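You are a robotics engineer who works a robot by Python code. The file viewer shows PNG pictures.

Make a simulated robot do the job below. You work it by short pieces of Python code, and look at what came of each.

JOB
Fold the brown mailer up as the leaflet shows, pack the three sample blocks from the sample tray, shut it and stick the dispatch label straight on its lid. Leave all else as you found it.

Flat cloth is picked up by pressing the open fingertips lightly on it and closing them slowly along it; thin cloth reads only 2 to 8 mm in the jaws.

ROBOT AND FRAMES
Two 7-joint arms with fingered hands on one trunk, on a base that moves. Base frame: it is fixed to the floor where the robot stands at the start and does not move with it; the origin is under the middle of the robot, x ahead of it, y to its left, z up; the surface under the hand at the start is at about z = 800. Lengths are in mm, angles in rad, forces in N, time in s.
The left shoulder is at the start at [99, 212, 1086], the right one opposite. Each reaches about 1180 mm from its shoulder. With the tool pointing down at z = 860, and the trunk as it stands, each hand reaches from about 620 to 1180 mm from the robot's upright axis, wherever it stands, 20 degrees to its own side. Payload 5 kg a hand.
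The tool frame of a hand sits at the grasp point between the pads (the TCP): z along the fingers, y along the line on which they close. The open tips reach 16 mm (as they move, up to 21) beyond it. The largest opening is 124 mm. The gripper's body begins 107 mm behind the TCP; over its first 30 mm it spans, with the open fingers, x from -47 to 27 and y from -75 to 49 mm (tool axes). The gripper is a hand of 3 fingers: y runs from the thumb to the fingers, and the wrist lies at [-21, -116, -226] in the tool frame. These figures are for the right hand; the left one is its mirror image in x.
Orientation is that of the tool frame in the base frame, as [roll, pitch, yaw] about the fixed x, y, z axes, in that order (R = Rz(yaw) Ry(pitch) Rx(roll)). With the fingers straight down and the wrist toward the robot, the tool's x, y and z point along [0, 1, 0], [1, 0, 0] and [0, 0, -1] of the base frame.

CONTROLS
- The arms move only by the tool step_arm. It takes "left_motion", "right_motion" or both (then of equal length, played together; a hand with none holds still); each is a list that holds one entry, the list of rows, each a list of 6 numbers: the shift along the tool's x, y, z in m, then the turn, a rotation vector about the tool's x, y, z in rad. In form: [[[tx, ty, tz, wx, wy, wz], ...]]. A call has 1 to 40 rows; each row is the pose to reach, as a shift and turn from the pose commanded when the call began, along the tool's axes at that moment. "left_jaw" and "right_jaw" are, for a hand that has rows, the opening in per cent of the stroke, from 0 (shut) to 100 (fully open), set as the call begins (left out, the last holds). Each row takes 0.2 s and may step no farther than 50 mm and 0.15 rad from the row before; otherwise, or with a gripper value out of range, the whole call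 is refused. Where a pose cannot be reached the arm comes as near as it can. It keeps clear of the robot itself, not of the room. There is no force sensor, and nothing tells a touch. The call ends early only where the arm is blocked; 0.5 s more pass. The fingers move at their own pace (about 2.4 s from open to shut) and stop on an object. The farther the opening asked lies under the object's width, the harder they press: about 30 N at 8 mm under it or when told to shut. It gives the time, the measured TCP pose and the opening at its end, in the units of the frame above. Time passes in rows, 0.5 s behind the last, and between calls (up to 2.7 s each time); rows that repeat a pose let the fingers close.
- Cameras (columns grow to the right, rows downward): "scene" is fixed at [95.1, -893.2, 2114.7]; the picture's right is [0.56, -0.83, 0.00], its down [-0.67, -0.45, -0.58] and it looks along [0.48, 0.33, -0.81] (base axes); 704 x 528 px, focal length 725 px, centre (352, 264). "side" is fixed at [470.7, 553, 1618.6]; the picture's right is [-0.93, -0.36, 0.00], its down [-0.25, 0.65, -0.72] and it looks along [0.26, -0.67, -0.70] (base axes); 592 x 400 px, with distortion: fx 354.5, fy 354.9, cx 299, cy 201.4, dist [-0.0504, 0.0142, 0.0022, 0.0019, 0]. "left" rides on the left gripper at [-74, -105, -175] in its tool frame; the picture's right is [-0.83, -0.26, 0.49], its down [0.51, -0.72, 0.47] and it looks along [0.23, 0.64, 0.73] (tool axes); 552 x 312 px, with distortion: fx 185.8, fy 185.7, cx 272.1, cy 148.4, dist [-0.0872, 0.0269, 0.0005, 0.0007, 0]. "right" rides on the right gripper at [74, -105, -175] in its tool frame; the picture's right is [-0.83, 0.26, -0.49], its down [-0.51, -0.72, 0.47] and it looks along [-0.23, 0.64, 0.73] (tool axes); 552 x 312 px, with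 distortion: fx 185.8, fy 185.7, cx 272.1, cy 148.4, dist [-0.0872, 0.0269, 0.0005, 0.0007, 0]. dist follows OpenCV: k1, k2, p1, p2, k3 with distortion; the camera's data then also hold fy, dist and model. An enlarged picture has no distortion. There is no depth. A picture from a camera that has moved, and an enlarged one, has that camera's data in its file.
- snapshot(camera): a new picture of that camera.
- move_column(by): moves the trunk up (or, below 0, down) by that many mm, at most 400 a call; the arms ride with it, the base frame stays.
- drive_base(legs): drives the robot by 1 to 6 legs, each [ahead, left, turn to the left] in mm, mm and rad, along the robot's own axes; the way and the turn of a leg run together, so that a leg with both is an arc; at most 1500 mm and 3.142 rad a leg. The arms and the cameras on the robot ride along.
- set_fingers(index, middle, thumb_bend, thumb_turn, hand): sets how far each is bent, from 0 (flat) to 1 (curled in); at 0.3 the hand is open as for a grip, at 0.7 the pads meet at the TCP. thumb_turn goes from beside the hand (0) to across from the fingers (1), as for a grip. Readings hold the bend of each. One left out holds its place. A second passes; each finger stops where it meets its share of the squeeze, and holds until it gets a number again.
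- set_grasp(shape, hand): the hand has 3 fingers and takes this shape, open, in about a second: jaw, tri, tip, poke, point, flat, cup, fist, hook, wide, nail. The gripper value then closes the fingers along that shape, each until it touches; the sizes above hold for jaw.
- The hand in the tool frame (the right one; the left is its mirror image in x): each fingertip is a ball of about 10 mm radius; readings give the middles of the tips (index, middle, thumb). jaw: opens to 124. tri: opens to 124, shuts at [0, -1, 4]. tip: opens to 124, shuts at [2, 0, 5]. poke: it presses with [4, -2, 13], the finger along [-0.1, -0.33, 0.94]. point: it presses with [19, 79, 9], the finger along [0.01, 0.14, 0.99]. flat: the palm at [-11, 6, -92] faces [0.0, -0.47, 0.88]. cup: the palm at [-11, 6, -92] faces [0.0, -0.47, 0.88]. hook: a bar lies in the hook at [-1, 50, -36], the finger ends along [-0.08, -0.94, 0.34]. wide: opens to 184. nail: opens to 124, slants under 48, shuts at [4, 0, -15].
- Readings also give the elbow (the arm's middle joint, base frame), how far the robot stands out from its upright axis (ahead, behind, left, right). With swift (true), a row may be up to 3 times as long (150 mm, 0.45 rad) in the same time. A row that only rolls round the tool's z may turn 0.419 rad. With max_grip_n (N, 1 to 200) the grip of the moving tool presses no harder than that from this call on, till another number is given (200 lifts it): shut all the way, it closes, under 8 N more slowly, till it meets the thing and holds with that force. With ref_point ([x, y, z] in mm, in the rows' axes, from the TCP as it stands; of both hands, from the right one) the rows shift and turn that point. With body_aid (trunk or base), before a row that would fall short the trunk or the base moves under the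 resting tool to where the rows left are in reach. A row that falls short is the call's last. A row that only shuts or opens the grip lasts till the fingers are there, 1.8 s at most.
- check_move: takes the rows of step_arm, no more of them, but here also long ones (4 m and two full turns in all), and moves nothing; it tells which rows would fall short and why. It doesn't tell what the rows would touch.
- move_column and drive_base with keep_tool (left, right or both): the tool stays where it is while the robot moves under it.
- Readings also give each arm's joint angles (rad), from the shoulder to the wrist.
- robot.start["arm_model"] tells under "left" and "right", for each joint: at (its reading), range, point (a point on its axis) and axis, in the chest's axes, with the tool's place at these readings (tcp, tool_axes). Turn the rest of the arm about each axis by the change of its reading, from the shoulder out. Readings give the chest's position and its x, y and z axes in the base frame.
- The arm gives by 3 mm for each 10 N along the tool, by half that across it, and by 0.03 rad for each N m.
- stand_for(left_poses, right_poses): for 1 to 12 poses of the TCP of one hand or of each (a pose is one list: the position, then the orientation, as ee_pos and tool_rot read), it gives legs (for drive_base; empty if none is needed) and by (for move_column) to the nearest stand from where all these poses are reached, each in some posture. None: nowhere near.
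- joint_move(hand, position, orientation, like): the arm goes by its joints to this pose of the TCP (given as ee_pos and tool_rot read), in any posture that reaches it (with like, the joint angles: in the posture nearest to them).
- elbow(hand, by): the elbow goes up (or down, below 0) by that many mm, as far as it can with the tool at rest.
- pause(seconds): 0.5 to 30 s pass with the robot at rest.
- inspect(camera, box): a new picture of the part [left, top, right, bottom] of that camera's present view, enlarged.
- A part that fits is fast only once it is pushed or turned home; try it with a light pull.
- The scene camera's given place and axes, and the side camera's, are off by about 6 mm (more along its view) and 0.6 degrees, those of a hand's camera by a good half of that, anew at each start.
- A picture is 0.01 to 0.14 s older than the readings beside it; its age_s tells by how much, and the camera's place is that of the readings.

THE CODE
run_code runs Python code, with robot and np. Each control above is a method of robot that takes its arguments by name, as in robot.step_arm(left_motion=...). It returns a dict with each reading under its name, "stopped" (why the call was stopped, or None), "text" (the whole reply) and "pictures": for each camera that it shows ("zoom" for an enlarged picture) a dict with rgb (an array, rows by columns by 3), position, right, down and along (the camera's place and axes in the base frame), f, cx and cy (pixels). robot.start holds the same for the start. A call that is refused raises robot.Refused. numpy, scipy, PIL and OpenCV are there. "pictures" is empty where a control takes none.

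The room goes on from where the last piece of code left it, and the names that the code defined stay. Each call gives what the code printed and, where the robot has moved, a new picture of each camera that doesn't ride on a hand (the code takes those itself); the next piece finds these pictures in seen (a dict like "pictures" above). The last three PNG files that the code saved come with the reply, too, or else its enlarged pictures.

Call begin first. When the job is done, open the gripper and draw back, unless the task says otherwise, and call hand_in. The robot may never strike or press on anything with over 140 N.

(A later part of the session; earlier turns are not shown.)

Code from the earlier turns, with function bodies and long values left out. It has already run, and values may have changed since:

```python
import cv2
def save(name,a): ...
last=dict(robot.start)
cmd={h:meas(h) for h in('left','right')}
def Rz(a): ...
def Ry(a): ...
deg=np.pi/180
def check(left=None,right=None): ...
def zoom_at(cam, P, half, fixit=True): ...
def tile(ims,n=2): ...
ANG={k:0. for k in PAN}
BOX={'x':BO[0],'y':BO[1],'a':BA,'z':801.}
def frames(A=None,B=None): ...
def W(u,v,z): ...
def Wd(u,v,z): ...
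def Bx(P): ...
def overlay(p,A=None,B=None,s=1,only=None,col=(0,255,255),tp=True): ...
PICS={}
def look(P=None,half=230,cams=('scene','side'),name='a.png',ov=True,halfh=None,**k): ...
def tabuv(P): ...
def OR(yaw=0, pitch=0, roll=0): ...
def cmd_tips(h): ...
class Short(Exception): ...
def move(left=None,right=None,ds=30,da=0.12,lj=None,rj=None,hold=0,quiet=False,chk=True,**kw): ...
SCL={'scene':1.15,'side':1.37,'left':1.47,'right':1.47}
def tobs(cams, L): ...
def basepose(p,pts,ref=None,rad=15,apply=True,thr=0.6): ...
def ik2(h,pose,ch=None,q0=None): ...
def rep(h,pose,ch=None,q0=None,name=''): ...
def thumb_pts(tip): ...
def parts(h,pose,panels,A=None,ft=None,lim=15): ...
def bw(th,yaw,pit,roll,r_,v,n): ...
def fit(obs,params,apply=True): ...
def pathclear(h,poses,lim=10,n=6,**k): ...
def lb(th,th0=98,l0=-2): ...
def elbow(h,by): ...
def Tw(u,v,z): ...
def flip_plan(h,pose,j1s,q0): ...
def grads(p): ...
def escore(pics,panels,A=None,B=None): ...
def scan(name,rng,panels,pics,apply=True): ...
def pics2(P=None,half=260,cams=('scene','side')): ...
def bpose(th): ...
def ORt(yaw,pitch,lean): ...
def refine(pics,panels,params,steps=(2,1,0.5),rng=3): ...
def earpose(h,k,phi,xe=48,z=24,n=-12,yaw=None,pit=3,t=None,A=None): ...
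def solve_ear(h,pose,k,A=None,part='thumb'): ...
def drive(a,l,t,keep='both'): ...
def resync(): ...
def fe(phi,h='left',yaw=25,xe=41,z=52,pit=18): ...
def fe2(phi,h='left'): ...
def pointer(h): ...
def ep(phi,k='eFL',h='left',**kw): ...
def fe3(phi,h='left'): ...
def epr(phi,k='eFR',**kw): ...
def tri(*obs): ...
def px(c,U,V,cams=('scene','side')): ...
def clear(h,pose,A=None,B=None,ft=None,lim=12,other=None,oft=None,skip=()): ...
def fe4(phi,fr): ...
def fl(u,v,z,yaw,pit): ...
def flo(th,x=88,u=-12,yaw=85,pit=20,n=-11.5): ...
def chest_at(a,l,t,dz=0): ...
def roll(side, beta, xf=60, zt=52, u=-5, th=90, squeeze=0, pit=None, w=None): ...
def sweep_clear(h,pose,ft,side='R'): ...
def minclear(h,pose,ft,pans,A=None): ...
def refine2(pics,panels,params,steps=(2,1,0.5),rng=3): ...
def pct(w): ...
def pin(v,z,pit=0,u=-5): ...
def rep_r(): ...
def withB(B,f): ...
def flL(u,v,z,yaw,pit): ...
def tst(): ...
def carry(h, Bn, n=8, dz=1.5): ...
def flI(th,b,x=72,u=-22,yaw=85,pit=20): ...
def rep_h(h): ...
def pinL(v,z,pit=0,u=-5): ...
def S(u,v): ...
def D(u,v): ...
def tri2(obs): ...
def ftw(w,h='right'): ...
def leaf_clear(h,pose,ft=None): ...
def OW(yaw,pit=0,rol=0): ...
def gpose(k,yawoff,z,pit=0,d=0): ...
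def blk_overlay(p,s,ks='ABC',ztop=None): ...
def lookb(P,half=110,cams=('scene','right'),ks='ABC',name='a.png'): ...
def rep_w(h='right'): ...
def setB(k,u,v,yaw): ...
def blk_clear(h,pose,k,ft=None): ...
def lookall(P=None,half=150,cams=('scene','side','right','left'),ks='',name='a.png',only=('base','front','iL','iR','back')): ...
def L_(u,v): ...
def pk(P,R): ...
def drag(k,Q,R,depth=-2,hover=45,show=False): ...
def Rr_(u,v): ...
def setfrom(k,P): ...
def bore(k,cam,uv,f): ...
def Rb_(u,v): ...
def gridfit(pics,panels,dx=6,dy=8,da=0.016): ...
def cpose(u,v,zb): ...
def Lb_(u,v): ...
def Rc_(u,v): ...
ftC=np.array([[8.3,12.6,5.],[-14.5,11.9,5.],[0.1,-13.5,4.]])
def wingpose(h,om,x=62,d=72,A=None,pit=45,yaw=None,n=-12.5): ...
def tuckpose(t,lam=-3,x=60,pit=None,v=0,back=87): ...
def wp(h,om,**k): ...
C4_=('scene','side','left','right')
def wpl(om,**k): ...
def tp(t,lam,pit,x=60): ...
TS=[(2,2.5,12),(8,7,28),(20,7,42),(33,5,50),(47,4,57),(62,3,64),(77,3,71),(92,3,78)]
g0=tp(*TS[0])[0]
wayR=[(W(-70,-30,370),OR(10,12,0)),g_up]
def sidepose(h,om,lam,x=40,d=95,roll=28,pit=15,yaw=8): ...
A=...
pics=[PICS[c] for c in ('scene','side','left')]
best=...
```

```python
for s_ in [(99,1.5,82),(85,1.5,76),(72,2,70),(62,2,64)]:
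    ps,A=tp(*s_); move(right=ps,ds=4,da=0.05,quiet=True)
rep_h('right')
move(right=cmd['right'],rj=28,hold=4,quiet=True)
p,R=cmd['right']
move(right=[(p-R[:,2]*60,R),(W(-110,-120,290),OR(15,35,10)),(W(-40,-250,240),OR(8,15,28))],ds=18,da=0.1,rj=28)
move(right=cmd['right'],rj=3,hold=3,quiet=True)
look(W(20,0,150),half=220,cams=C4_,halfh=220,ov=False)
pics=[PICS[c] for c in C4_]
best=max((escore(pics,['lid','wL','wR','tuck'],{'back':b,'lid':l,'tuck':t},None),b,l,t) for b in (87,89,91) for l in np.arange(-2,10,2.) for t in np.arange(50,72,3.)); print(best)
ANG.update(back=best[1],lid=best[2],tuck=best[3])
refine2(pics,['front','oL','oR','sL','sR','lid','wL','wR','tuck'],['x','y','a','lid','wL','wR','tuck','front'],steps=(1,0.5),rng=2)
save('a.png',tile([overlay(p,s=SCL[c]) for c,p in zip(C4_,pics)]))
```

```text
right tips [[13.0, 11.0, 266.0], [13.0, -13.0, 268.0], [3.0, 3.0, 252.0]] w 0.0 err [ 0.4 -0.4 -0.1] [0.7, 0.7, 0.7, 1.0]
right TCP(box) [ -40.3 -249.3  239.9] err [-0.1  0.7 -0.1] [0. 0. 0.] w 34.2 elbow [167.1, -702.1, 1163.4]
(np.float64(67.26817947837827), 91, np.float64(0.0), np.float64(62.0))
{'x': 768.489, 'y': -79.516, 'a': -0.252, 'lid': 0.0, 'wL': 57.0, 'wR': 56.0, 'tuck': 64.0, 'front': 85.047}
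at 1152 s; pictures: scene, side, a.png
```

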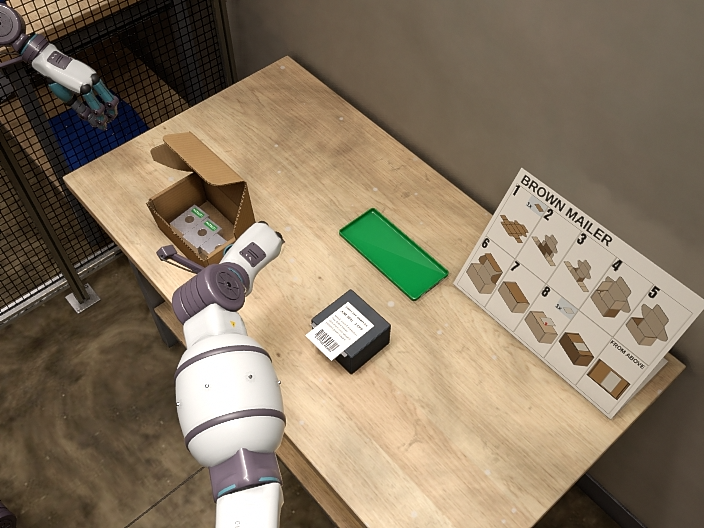

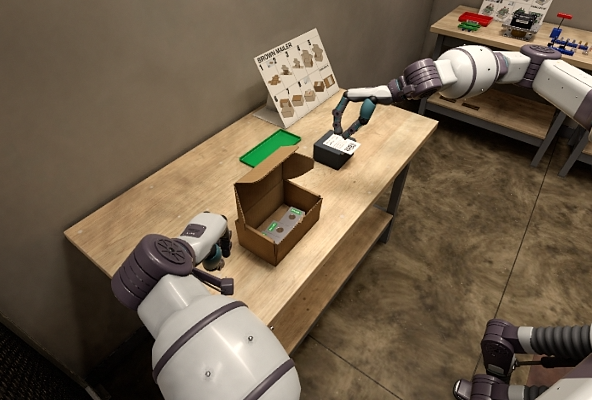

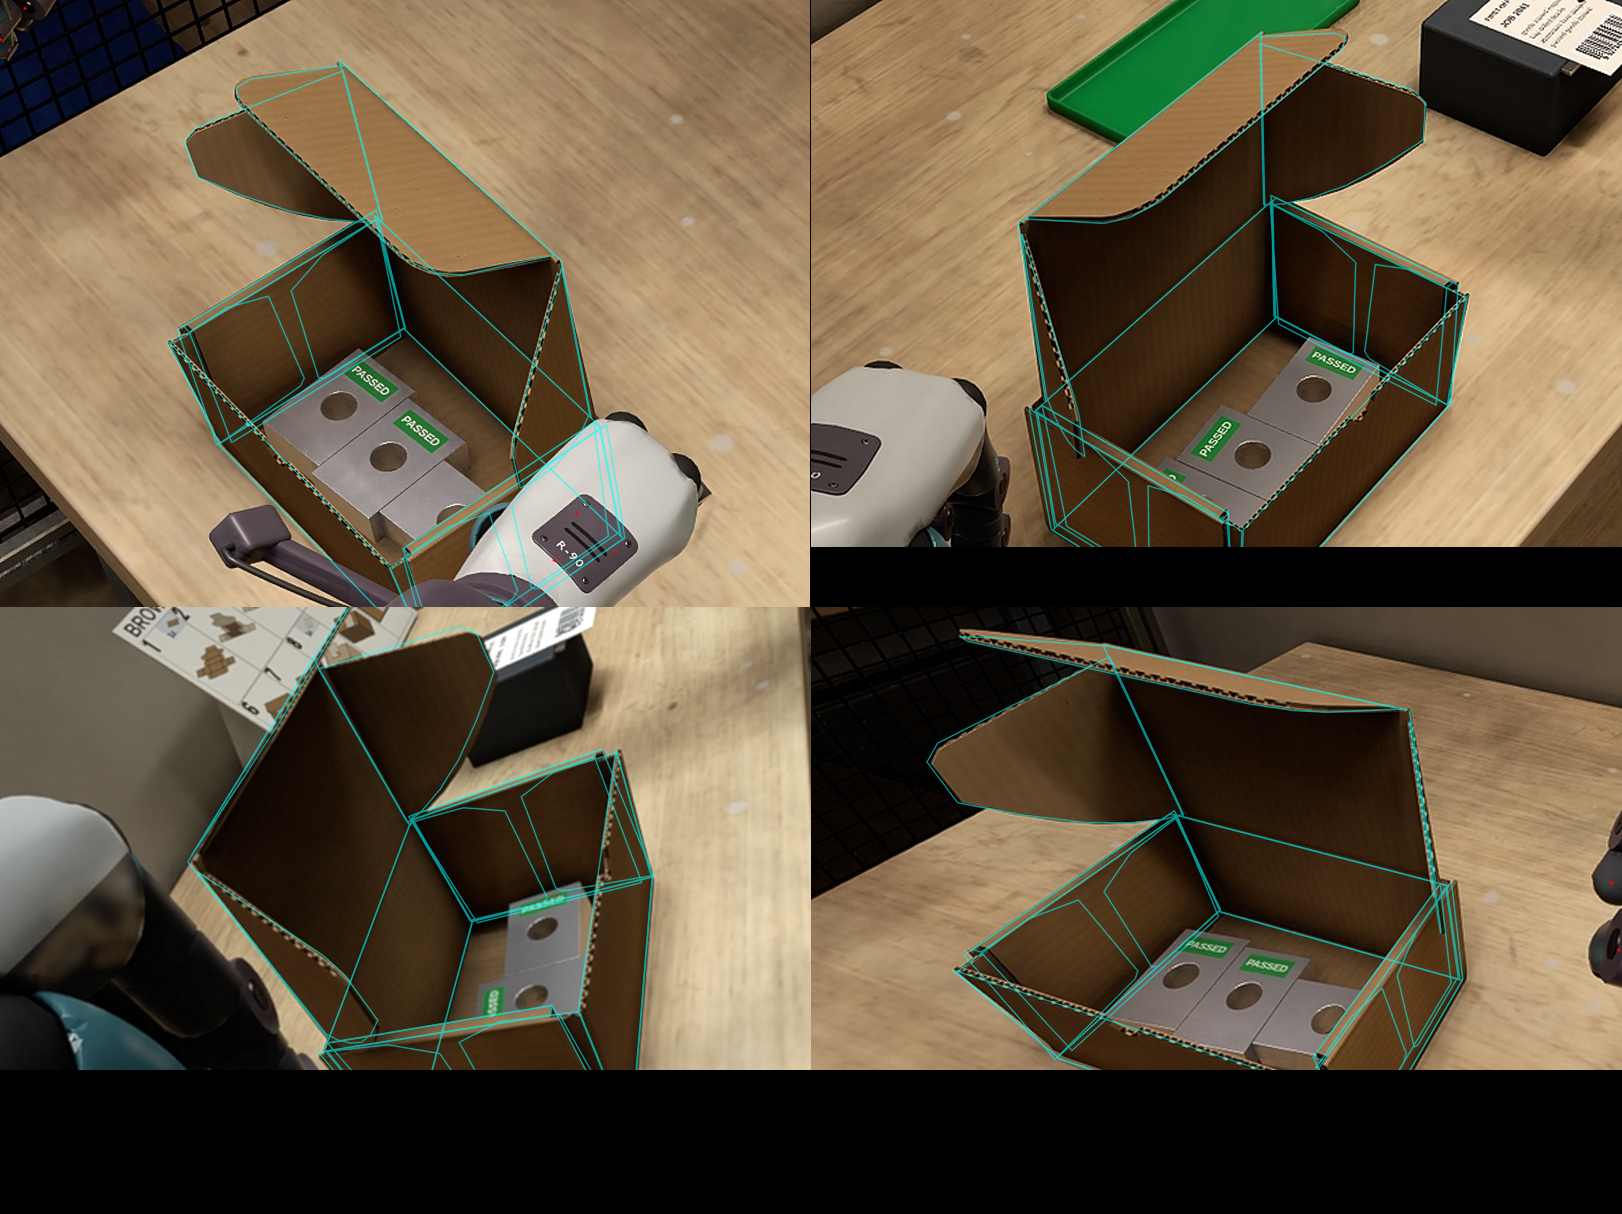

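```python
def sp(h,om,lam): return sidepose(h,om,lam,x=42,d=94,roll=28,pit=3,yaw=np.interp(om,[55,90],[28,14]))
for om,lam in ((50,1),(70,1),(90,1),(90,25),(90,45),(90,55)):
    A={'back':90,'lid':lam,'wR':om,'wL':om}; ps=sp('right',om,lam); print(om,lam,Bx(ps[0]).round(),parts('right',ps,['wR','lid','tuck','oR','sR'],A=A,ft=ftC,lim=8),clear('right',ps,A=A,other=sp('left',om,lam),lim=-9))
st={h:sp(h,46,1) for h in cmd}; sg={'left':1,'right':-1}
ap={h:[(st[h][0]+Wd(-10,sg[h]*70,20),st[h][1]),st[h]] for h in cmd}
for h in cmd: pathclear(h,ap[h],lim=4)
full={h:ap[h]+[sp(h,o,l) for o,l in ((70,1),(90,1),(90,25),(90,45),(90,55))] for h in cmd}
print(check(left=full['left'],right=full['right']))
print(last['left_fingertips'],last['right_fingertips'])
move(left=ap['left'],right=ap['right'],ds=18,da=0.1)
move(**{h:[sp(h,o,1) for o in (56,66,76,84,90)] for h in cmd},ds=4,hold=1)
look(W(20,0,160),half=170,cams=C4_,halfh=170,ov=True,A={'wR':90,'wL':90,'lid':0})
```

```text
50 1 [  33. -147.  198.] {'wR:index3': 0, 'wR:thumb2': 8, 'wR:thumb3': 1} 
70 1 [  21. -135.  198.] {'wR:index3': 0, 'wR:thumb3': 8} 
90 1 [  13. -120.  197.] {'wR:index2': 8, 'wR:index3': 0} 
90 25 [ -21. -120.  172.] {'wR:index2': 8, 'wR:index3': 0} 
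90 45 [ -39. -120.  141.] {'wR:index2': 8, 'wR:index3': 0} 
90 55 [ -44. -120.  124.] {'wR:index2': 8, 'wR:index3': 0, 'oR:index3': 7, 'sR:index3': 7} 
left path: clear
right path: clear
every row is in reach
left fingertips at the last pose, as now bent (base frame): [[761.0, 34.0, 924.0], [772.0, 53.0, 913.0], [743.0, 52.0, 919.0]]
right fingertips at the last pose, as now bent (base frame): [[707.0, -175.0, 925.0], [707.0, -198.0, 914.0], [682.0, -183.0, 920.0]]
[[-8.6, 10.3, 5.4], [16.7, 12.3, 4.2], [-0.1, -12.8, 4.5]] [[9.4, 10.7, 5.9], [-16.4, 11.6, 4.0], [-0.6, -12.5, 4.7]]
left TCP(box) [ 35.8 148.9 196.6] err [-0.5  0.2 -1.2] [-0. -0. -0.] w 3.8 elbow [434.0, 423.5, 1117.6]
right TCP(box) [  36.5 -148.6  199.2] err [0.2 0.2 1.4] [ 0.  0. -0.] w 4.3 elbow [298.5, -618.0, 1163.9]
left TCP(box) [ 14.5 121.1 195.7] err [ 1.5  0.4 -1.8] [ 0.  0. -0.] w 4.1 elbow [405.4, 463.6, 1125.0]
right TCP(box) [  14.5 -120.5  197.5] err [ 1.2 -0.4  0. ] [ 0.  0. -0.] w 4.4 elbow [296.0, -622.1, 1179.7]
at 1158 s; pictures: scene, side, a.png
```

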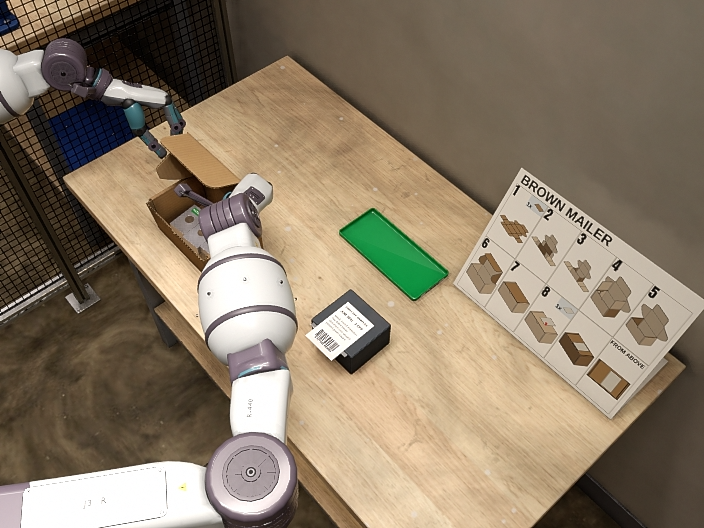

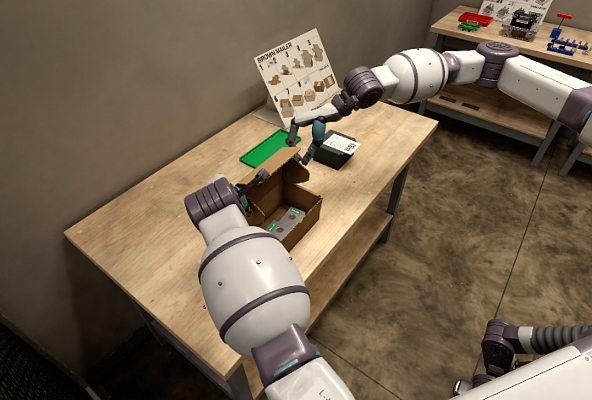

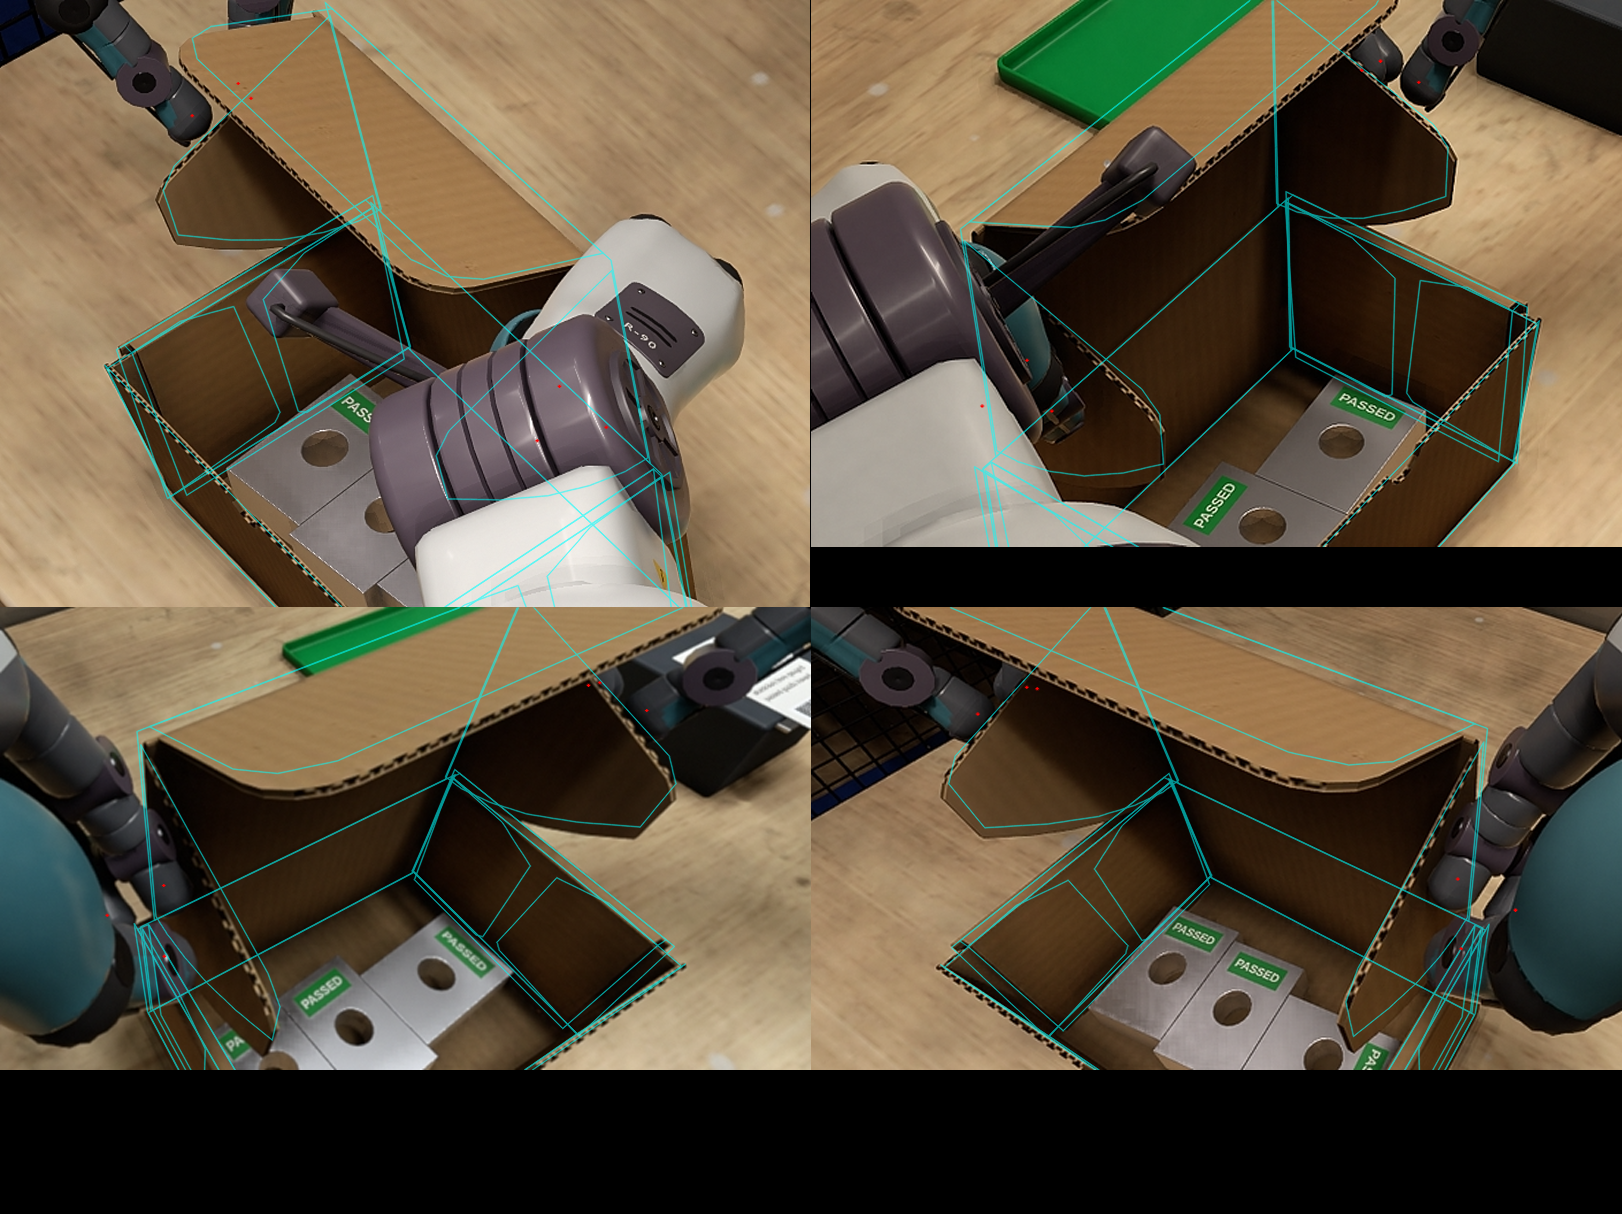

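```python
pics=[PICS[c] for c in C4_]
ANG.update(wL=89,wR=89,lid=3)
refine2(pics,['lid','wL','wR','tuck'],['lid','wL','wR','tuck'],steps=(1,0.5),rng=3)
move(**{h:[sp(h,91.5,l) for l in (1,8,16,24)] for h in cmd},ds=4,hold=1)
look(W(10,0,140),half=170,cams=C4_,halfh=170,ov=True,A={'wR':90,'wL':90,'lid':24})
```

```text
{'lid': 2.5, 'wL': 86.5, 'wR': 91.5, 'tuck': 62.5}
left TCP(box) [-19.5 119.2 172.1] err [ 0.5 -0.2 -0.8] [ 0.  0. -0.] w 3.7 elbow [382.6, 487.2, 1120.6]
right TCP(box) [ -20.  -119.7  172.5] err [-0.1 -0.4 -0.4] [ 0.  0. -0.] w 4.5 elbow [282.5, -630.3, 1161.7]
at 1161 s; pictures: scene, side, a.png
```

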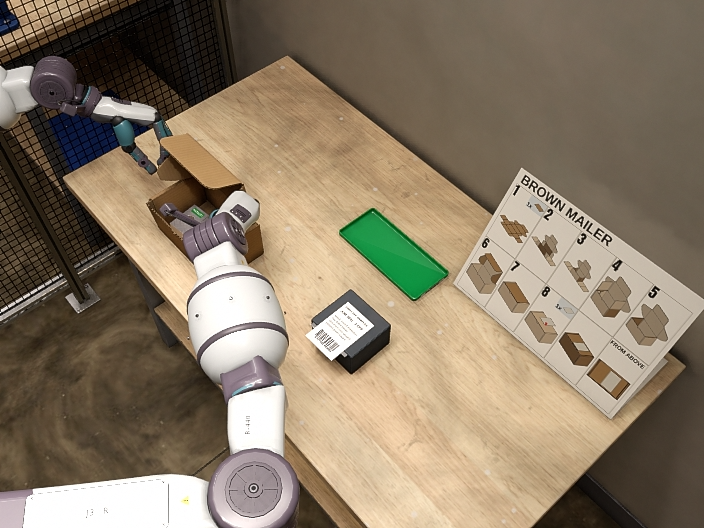

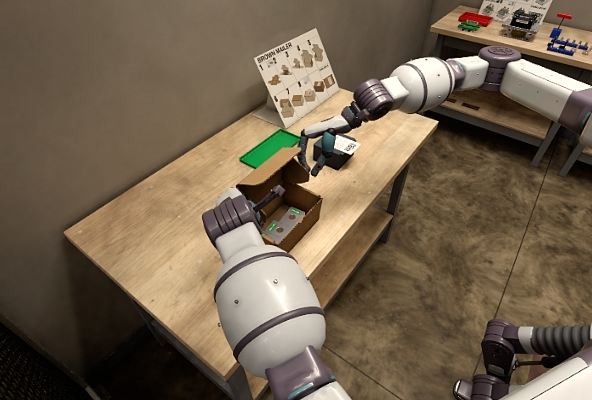

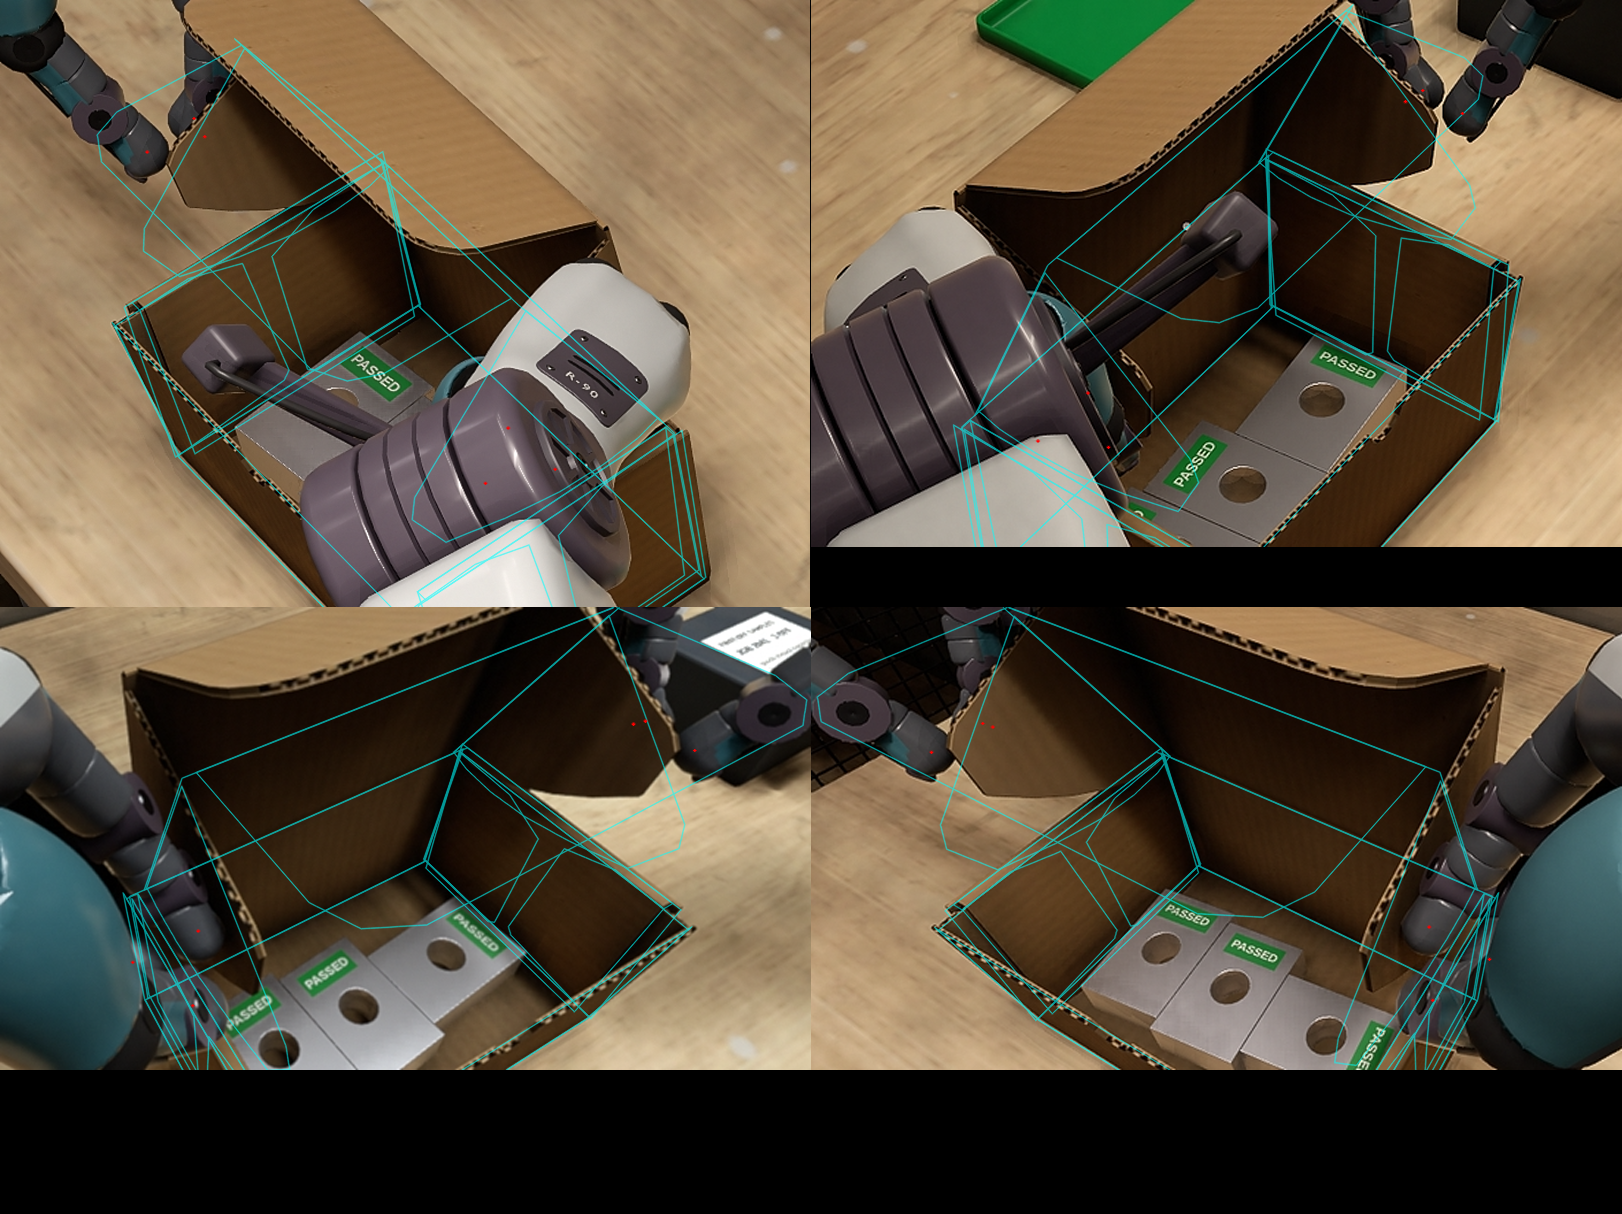

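```python
pics=[PICS[c] for c in C4_]
ANG.update(wL=90,wR=90,lid=5)
refine2(pics,['lid','wL','wR','tuck'],['lid','wL','wR','tuck'],steps=(1,0.5),rng=3)
ims=[cv2.resize(zoom_at(c,W(50,v,108),45)['rgb'],None,fx=s,fy=s,interpolation=cv2.INTER_CUBIC) for c,v,s in (('scene',100,1.15),('side',-100,1.37),('left',-100,1.47),('right',100,1.47))]
save('a.png',tile([np.clip((i/255.)**0.5*255,0,255).astype(np.uint8) for i in ims]))
ims=[cv2.resize(zoom_at(c,W(50,v,108),55)['rgb'],None,fx=s,fy=s,interpolation=cv2.INTER_CUBIC) for c,v,s in (('left',100,1.47),('right',-100,1.47))]
save('b.png',tile([np.clip((i/255.)**0.5*255,0,255).astype(np.uint8) for i in ims]))
```

```text
{'lid': 3.0, 'wL': 90.5, 'wR': 91.5, 'tuck': 64.0}
at 1161 s; pictures: a.png, b.png
```

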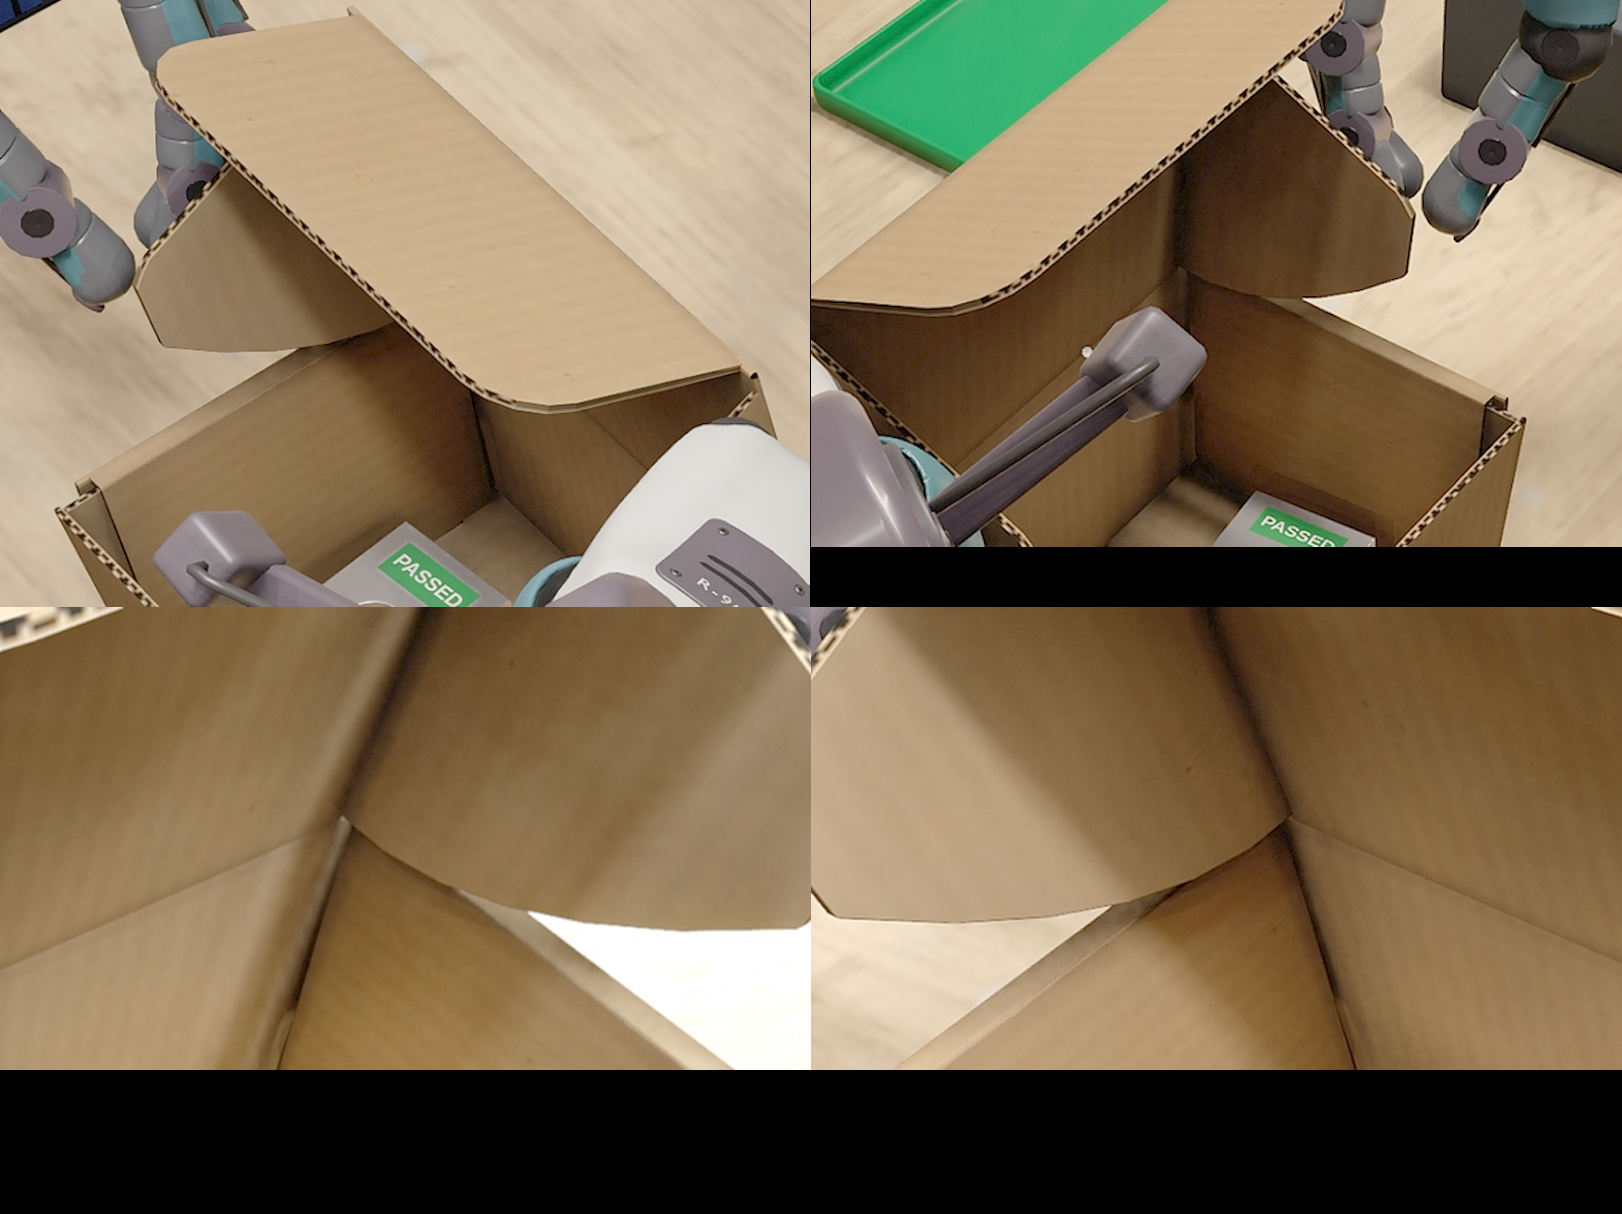

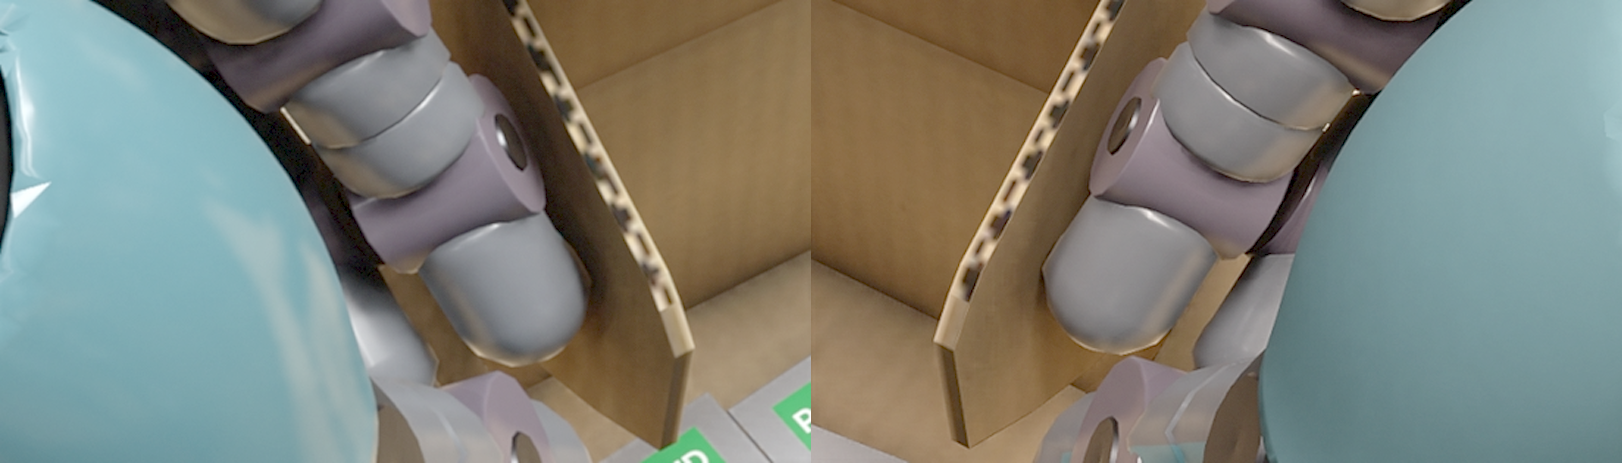

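```python
lookall(P=W(20,0,150),half=190)
```

```text
at 1161 s; pictures: a.png
```

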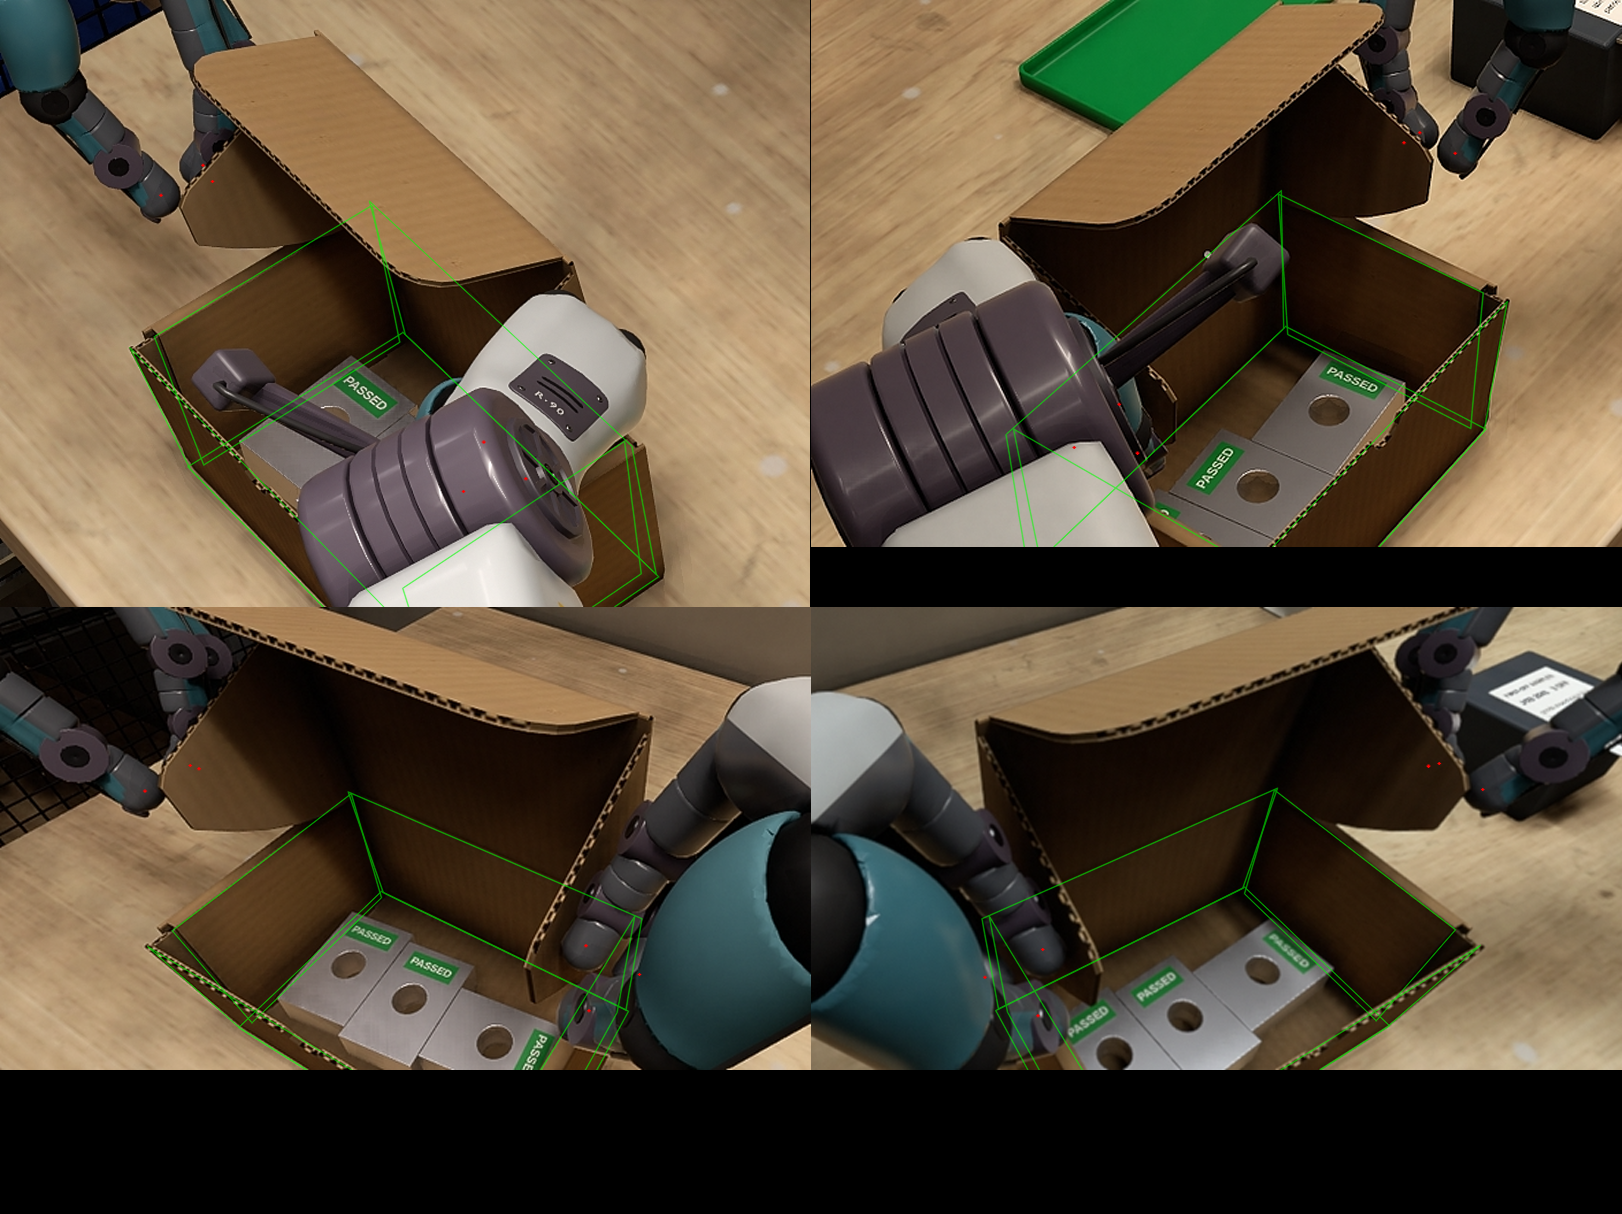

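```python
def Rlid(l): return Rz(BOX['a'])@Ry(-l*deg)@Rz(-BOX['a'])
def wrap(h,om,lam,w=72,yaw=35,pit=-5,roll=18,d=92,k=1.0,ft=None,gap=0):
    kk='wR' if h=='right' else 'wL'; sg=1 if h=='right' else -1
    ft=ftw(w,h) if ft is None else ft
    A={'back':90.5,'lid':lam,kk:om}; R=Rlid(lam*k)@OR(sg*yaw,pit,sg*roll); T=frames(A)
    nw=T[kk][:3,2]; nl=T['lid'][:3,2]; dl=T['lid'][:3,0]
    th=R@ft[2]; ix=R@ft[0]
    M=np.array([nw,nl,dl]); b=np.array([nw@(T[kk][:3,3]-th)-11.3, nl@(T['lid'][:3,3]-ix)-11.3-gap, dl@(T['lid'][:3,3]-th)+d])
    p=np.linalg.solve(M,b); return (p,R),A,ft
def inpan(k,P,A): T=frames(A)[k]; return T[:3,:3].T@(P-T[:3,3])
for h in('right','left'):
    kk='wR' if h=='right' else 'wL'
    for om,lam in((56,0),(75,0),(93,0),(93,20),(93,35),(93,45),(93,50)):
        ps,A,ft=wrap(h,om,lam); A['tuck']=64
        print(h,om,lam,'TCP',Bx(ps[0]).round(0),'thumb',inpan(kk,ps[0]+ps[1]@ft[2],A).round(0),'index',inpan('lid',ps[0]+ps[1]@ft[0],A).round(0),parts(h,ps,[kk,'lid','tuck','sL','sR','front'],A,ft,lim=12))
for om,lam in((56,0),(93,0),(93,25),(93,45)):
    for h in('right','left'):
        print(rep(h,wrap(h,om,lam)[0],name=f'{om},{lam}'))
```

```text
right 56 0 TCP [  53. -118.  196.] thumb [ 58.  27. -11.] index [ 87. -89. -11.] {'wR:index2': 9, 'wR:index3': 2, 'wR:thumb2': 9, 'wR:thumb3': 0, 'lid:index2': 8, 'lid:index3': 0}
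right 75 0 TCP [ 53. -99. 196.] thumb [ 46.  27. -11.] index [ 87. -71. -11.] {'wR:thumb2': 9, 'wR:thumb3': 0, 'lid:index2': 8, 'lid:index3': 0}
right 93 0 TCP [ 53. -85. 196.] thumb [ 41.  27. -11.] index [ 87. -57. -11.] {'wR:thumb2': 11, 'wR:thumb3': 0, 'lid:index2': 8, 'lid:index3': 0}
right 93 20 TCP [ 23. -85. 186.] thumb [ 41.  27. -11.] index [ 87. -57. -11.] {'wR:thumb2': 11, 'wR:thumb3': 0, 'lid:index2': 8, 'lid:index3': 0}
right 93 35 TCP [  3. -85. 172.] thumb [ 41.  27. -11.] index [ 87. -57. -11.] {'wR:thumb2': 11, 'wR:thumb3': 0, 'lid:index2': 8, 'lid:index3': 0}
right 93 45 TCP [ -8. -85. 160.] thumb [ 41.  27. -11.] index [ 87. -57. -11.] {'wR:thumb2': 11, 'wR:thumb3': 0, 'lid:index2': 8, 'lid:index3': 0}
right 93 50 TCP [-12. -85. 154.] thumb [ 41.  27. -11.] index [ 87. -57. -11.] {'wR:thumb2': 11, 'wR:thumb3': 0, 'lid:index2': 8, 'lid:index3': 0}
left 56 0 TCP [ 53. 118. 196.] thumb [ 58. -27. -11.] index [ 87.  89. -11.] {'wL:index2': 10, 'wL:index3': 2, 'wL:thumb2': 9, 'wL:thumb3': 0, 'lid:index2': 9, 'lid:index3': 0}
left 75 0 TCP [ 53.  99. 196.] thumb [ 46. -27. -11.] index [ 87.  71. -11.] {'wL:thumb2': 9, 'wL:thumb3': 0, 'lid:index2': 9, 'lid:index3': 0}
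left 93 0 TCP [ 53.  85. 196.] thumb [ 41. -27. -11.] index [ 87.  57. -11.] {'wL:thumb2': 11, 'wL:thumb3': 0, 'lid:index2': 9, 'lid:index3': 0}
left 93 20 TCP [ 23.  85. 186.] thumb [ 41. -27. -11.] index [ 87.  57. -11.] {'wL:thumb2': 11, 'wL:thumb3': 0, 'lid:index2': 9, 'lid:index3': 0}
left 93 35 TCP [  3.  85. 172.] thumb [ 41. -27. -11.] index [ 87.  57. -11.] {'wL:thumb2': 11, 'wL:thumb3': 0, 'lid:index2': 9, 'lid:index3': 0}
left 93 45 TCP [ -8.  85. 160.] thumb [ 41. -27. -11.] index [ 87.  57. -11.] {'wL:thumb2': 11, 'wL:thumb3': 0, 'lid:index2': 9, 'lid:index3': 0}
left 93 50 TCP [-12.  85. 154.] thumb [ 41. -27. -11.] index [ 87.  57. -11.] {'wL:thumb2': 11, 'wL:thumb3': 0, 'lid:index2': 9, 'lid:index3': 0}
56,0     r e0 [ 1.94  0.54 -1.28  1.36  1.53 -1.12  0.32] elb [-282. -558.  344.] wr [  28. -249.  413.]
[ 1.94  0.54 -1.28  1.36  1.53 -1.12  0.32]
56,0     l e0 [ 1.87  0.68 -1.1   1.15  1.7  -1.32 -0.21] elb [-394.  353.  327.] wr [ 28. 249. 413.]
[ 1.87  0.68 -1.1   1.15  1.7  -1.32 -0.21]
93,0     r e0 [ 1.93  0.49 -1.27  1.34  1.49 -1.13  0.36] elb [-273. -533.  340.] wr [  28. -216.  413.]
[ 1.93  0.49 -1.27  1.34  1.49 -1.13  0.36]
93,0     l e0 [ 1.87  0.65 -1.11  1.19  1.68 -1.3  -0.15] elb [-387.  344.  325.] wr [ 28. 216. 413.]
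[ 1.87  0.65 -1.11  1.19  1.68 -1.3  -0.15]
93,25    r e0 [ 1.84  0.64 -1.29  1.75  0.95 -0.91  0.62] elb [-309. -601.  306.] wr [ -99. -216.  368.]
[ 1.84  0.64 -1.29  1.75  0.95 -0.91  0.62]
93,25    l e0 [ 1.66  0.88 -1.01  1.64  1.45 -0.89 -0.12] elb [-481.  421.  278.] wr [-99. 216. 368.]
[ 1.66  0.88 -1.01  1.64  1.45 -0.89 -0.12]
93,45    r e0 [ 1.67  0.7  -1.27  1.95  0.37 -0.84  0.81] elb [-342. -625.  247.] wr [-179. -216.  296.]
[ 1.67  0.7  -1.27  1.95  0.37 -0.84  0.81]
93,45    l e0 [ 1.49  1.01 -1.    1.85  1.17 -0.5  -0.06] elb [-550.  455.  256.] wr [-179.  216.  296.]
[ 1.49  1.01 -1.    1.85  1.17 -0.5  -0.06]
at 1161 s; pictures: none, as the robot has not moved
```

```python
def sh(ps,u=0,v=0,z=0): return (ps[0]+Wd(u,v,z),ps[1])
L0,R0=cmd['left'],cmd['right']
move(left=[sh(L0,5,25),sh(L0,12,65),sh(L0,30,75,60)],right=[sh(R0,5,-25),sh(R0,12,-65),sh(R0,30,-75,60)],ds=15,quiet=True)
aL=wrap('left',48,0,gap=7)[0]; aR=wrap('right',48,0,gap=7)[0]
print(pct(72))
move(left=[sh(aL,0,35,55)],right=[sh(aR,0,-35,55)],lj=pct(72),rj=pct(72),hold=3,quiet=True)
print(last['left_fingertips'],last['right_fingertips'])
ANG.update(wL=57,wR=57)
look(P=W(20,0,140),half=190)
```

```text
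41.38461538461539
[[-7.7, 34.9, 5.2], [16.3, 35.9, 5.4], [-0.2, -36.2, 3.5]] [[9.1, 35.5, 5.1], [-16.3, 35.0, 3.7], [-1.3, -35.8, 2.9]]
at 1166 s; pictures: scene, side, a.png
```

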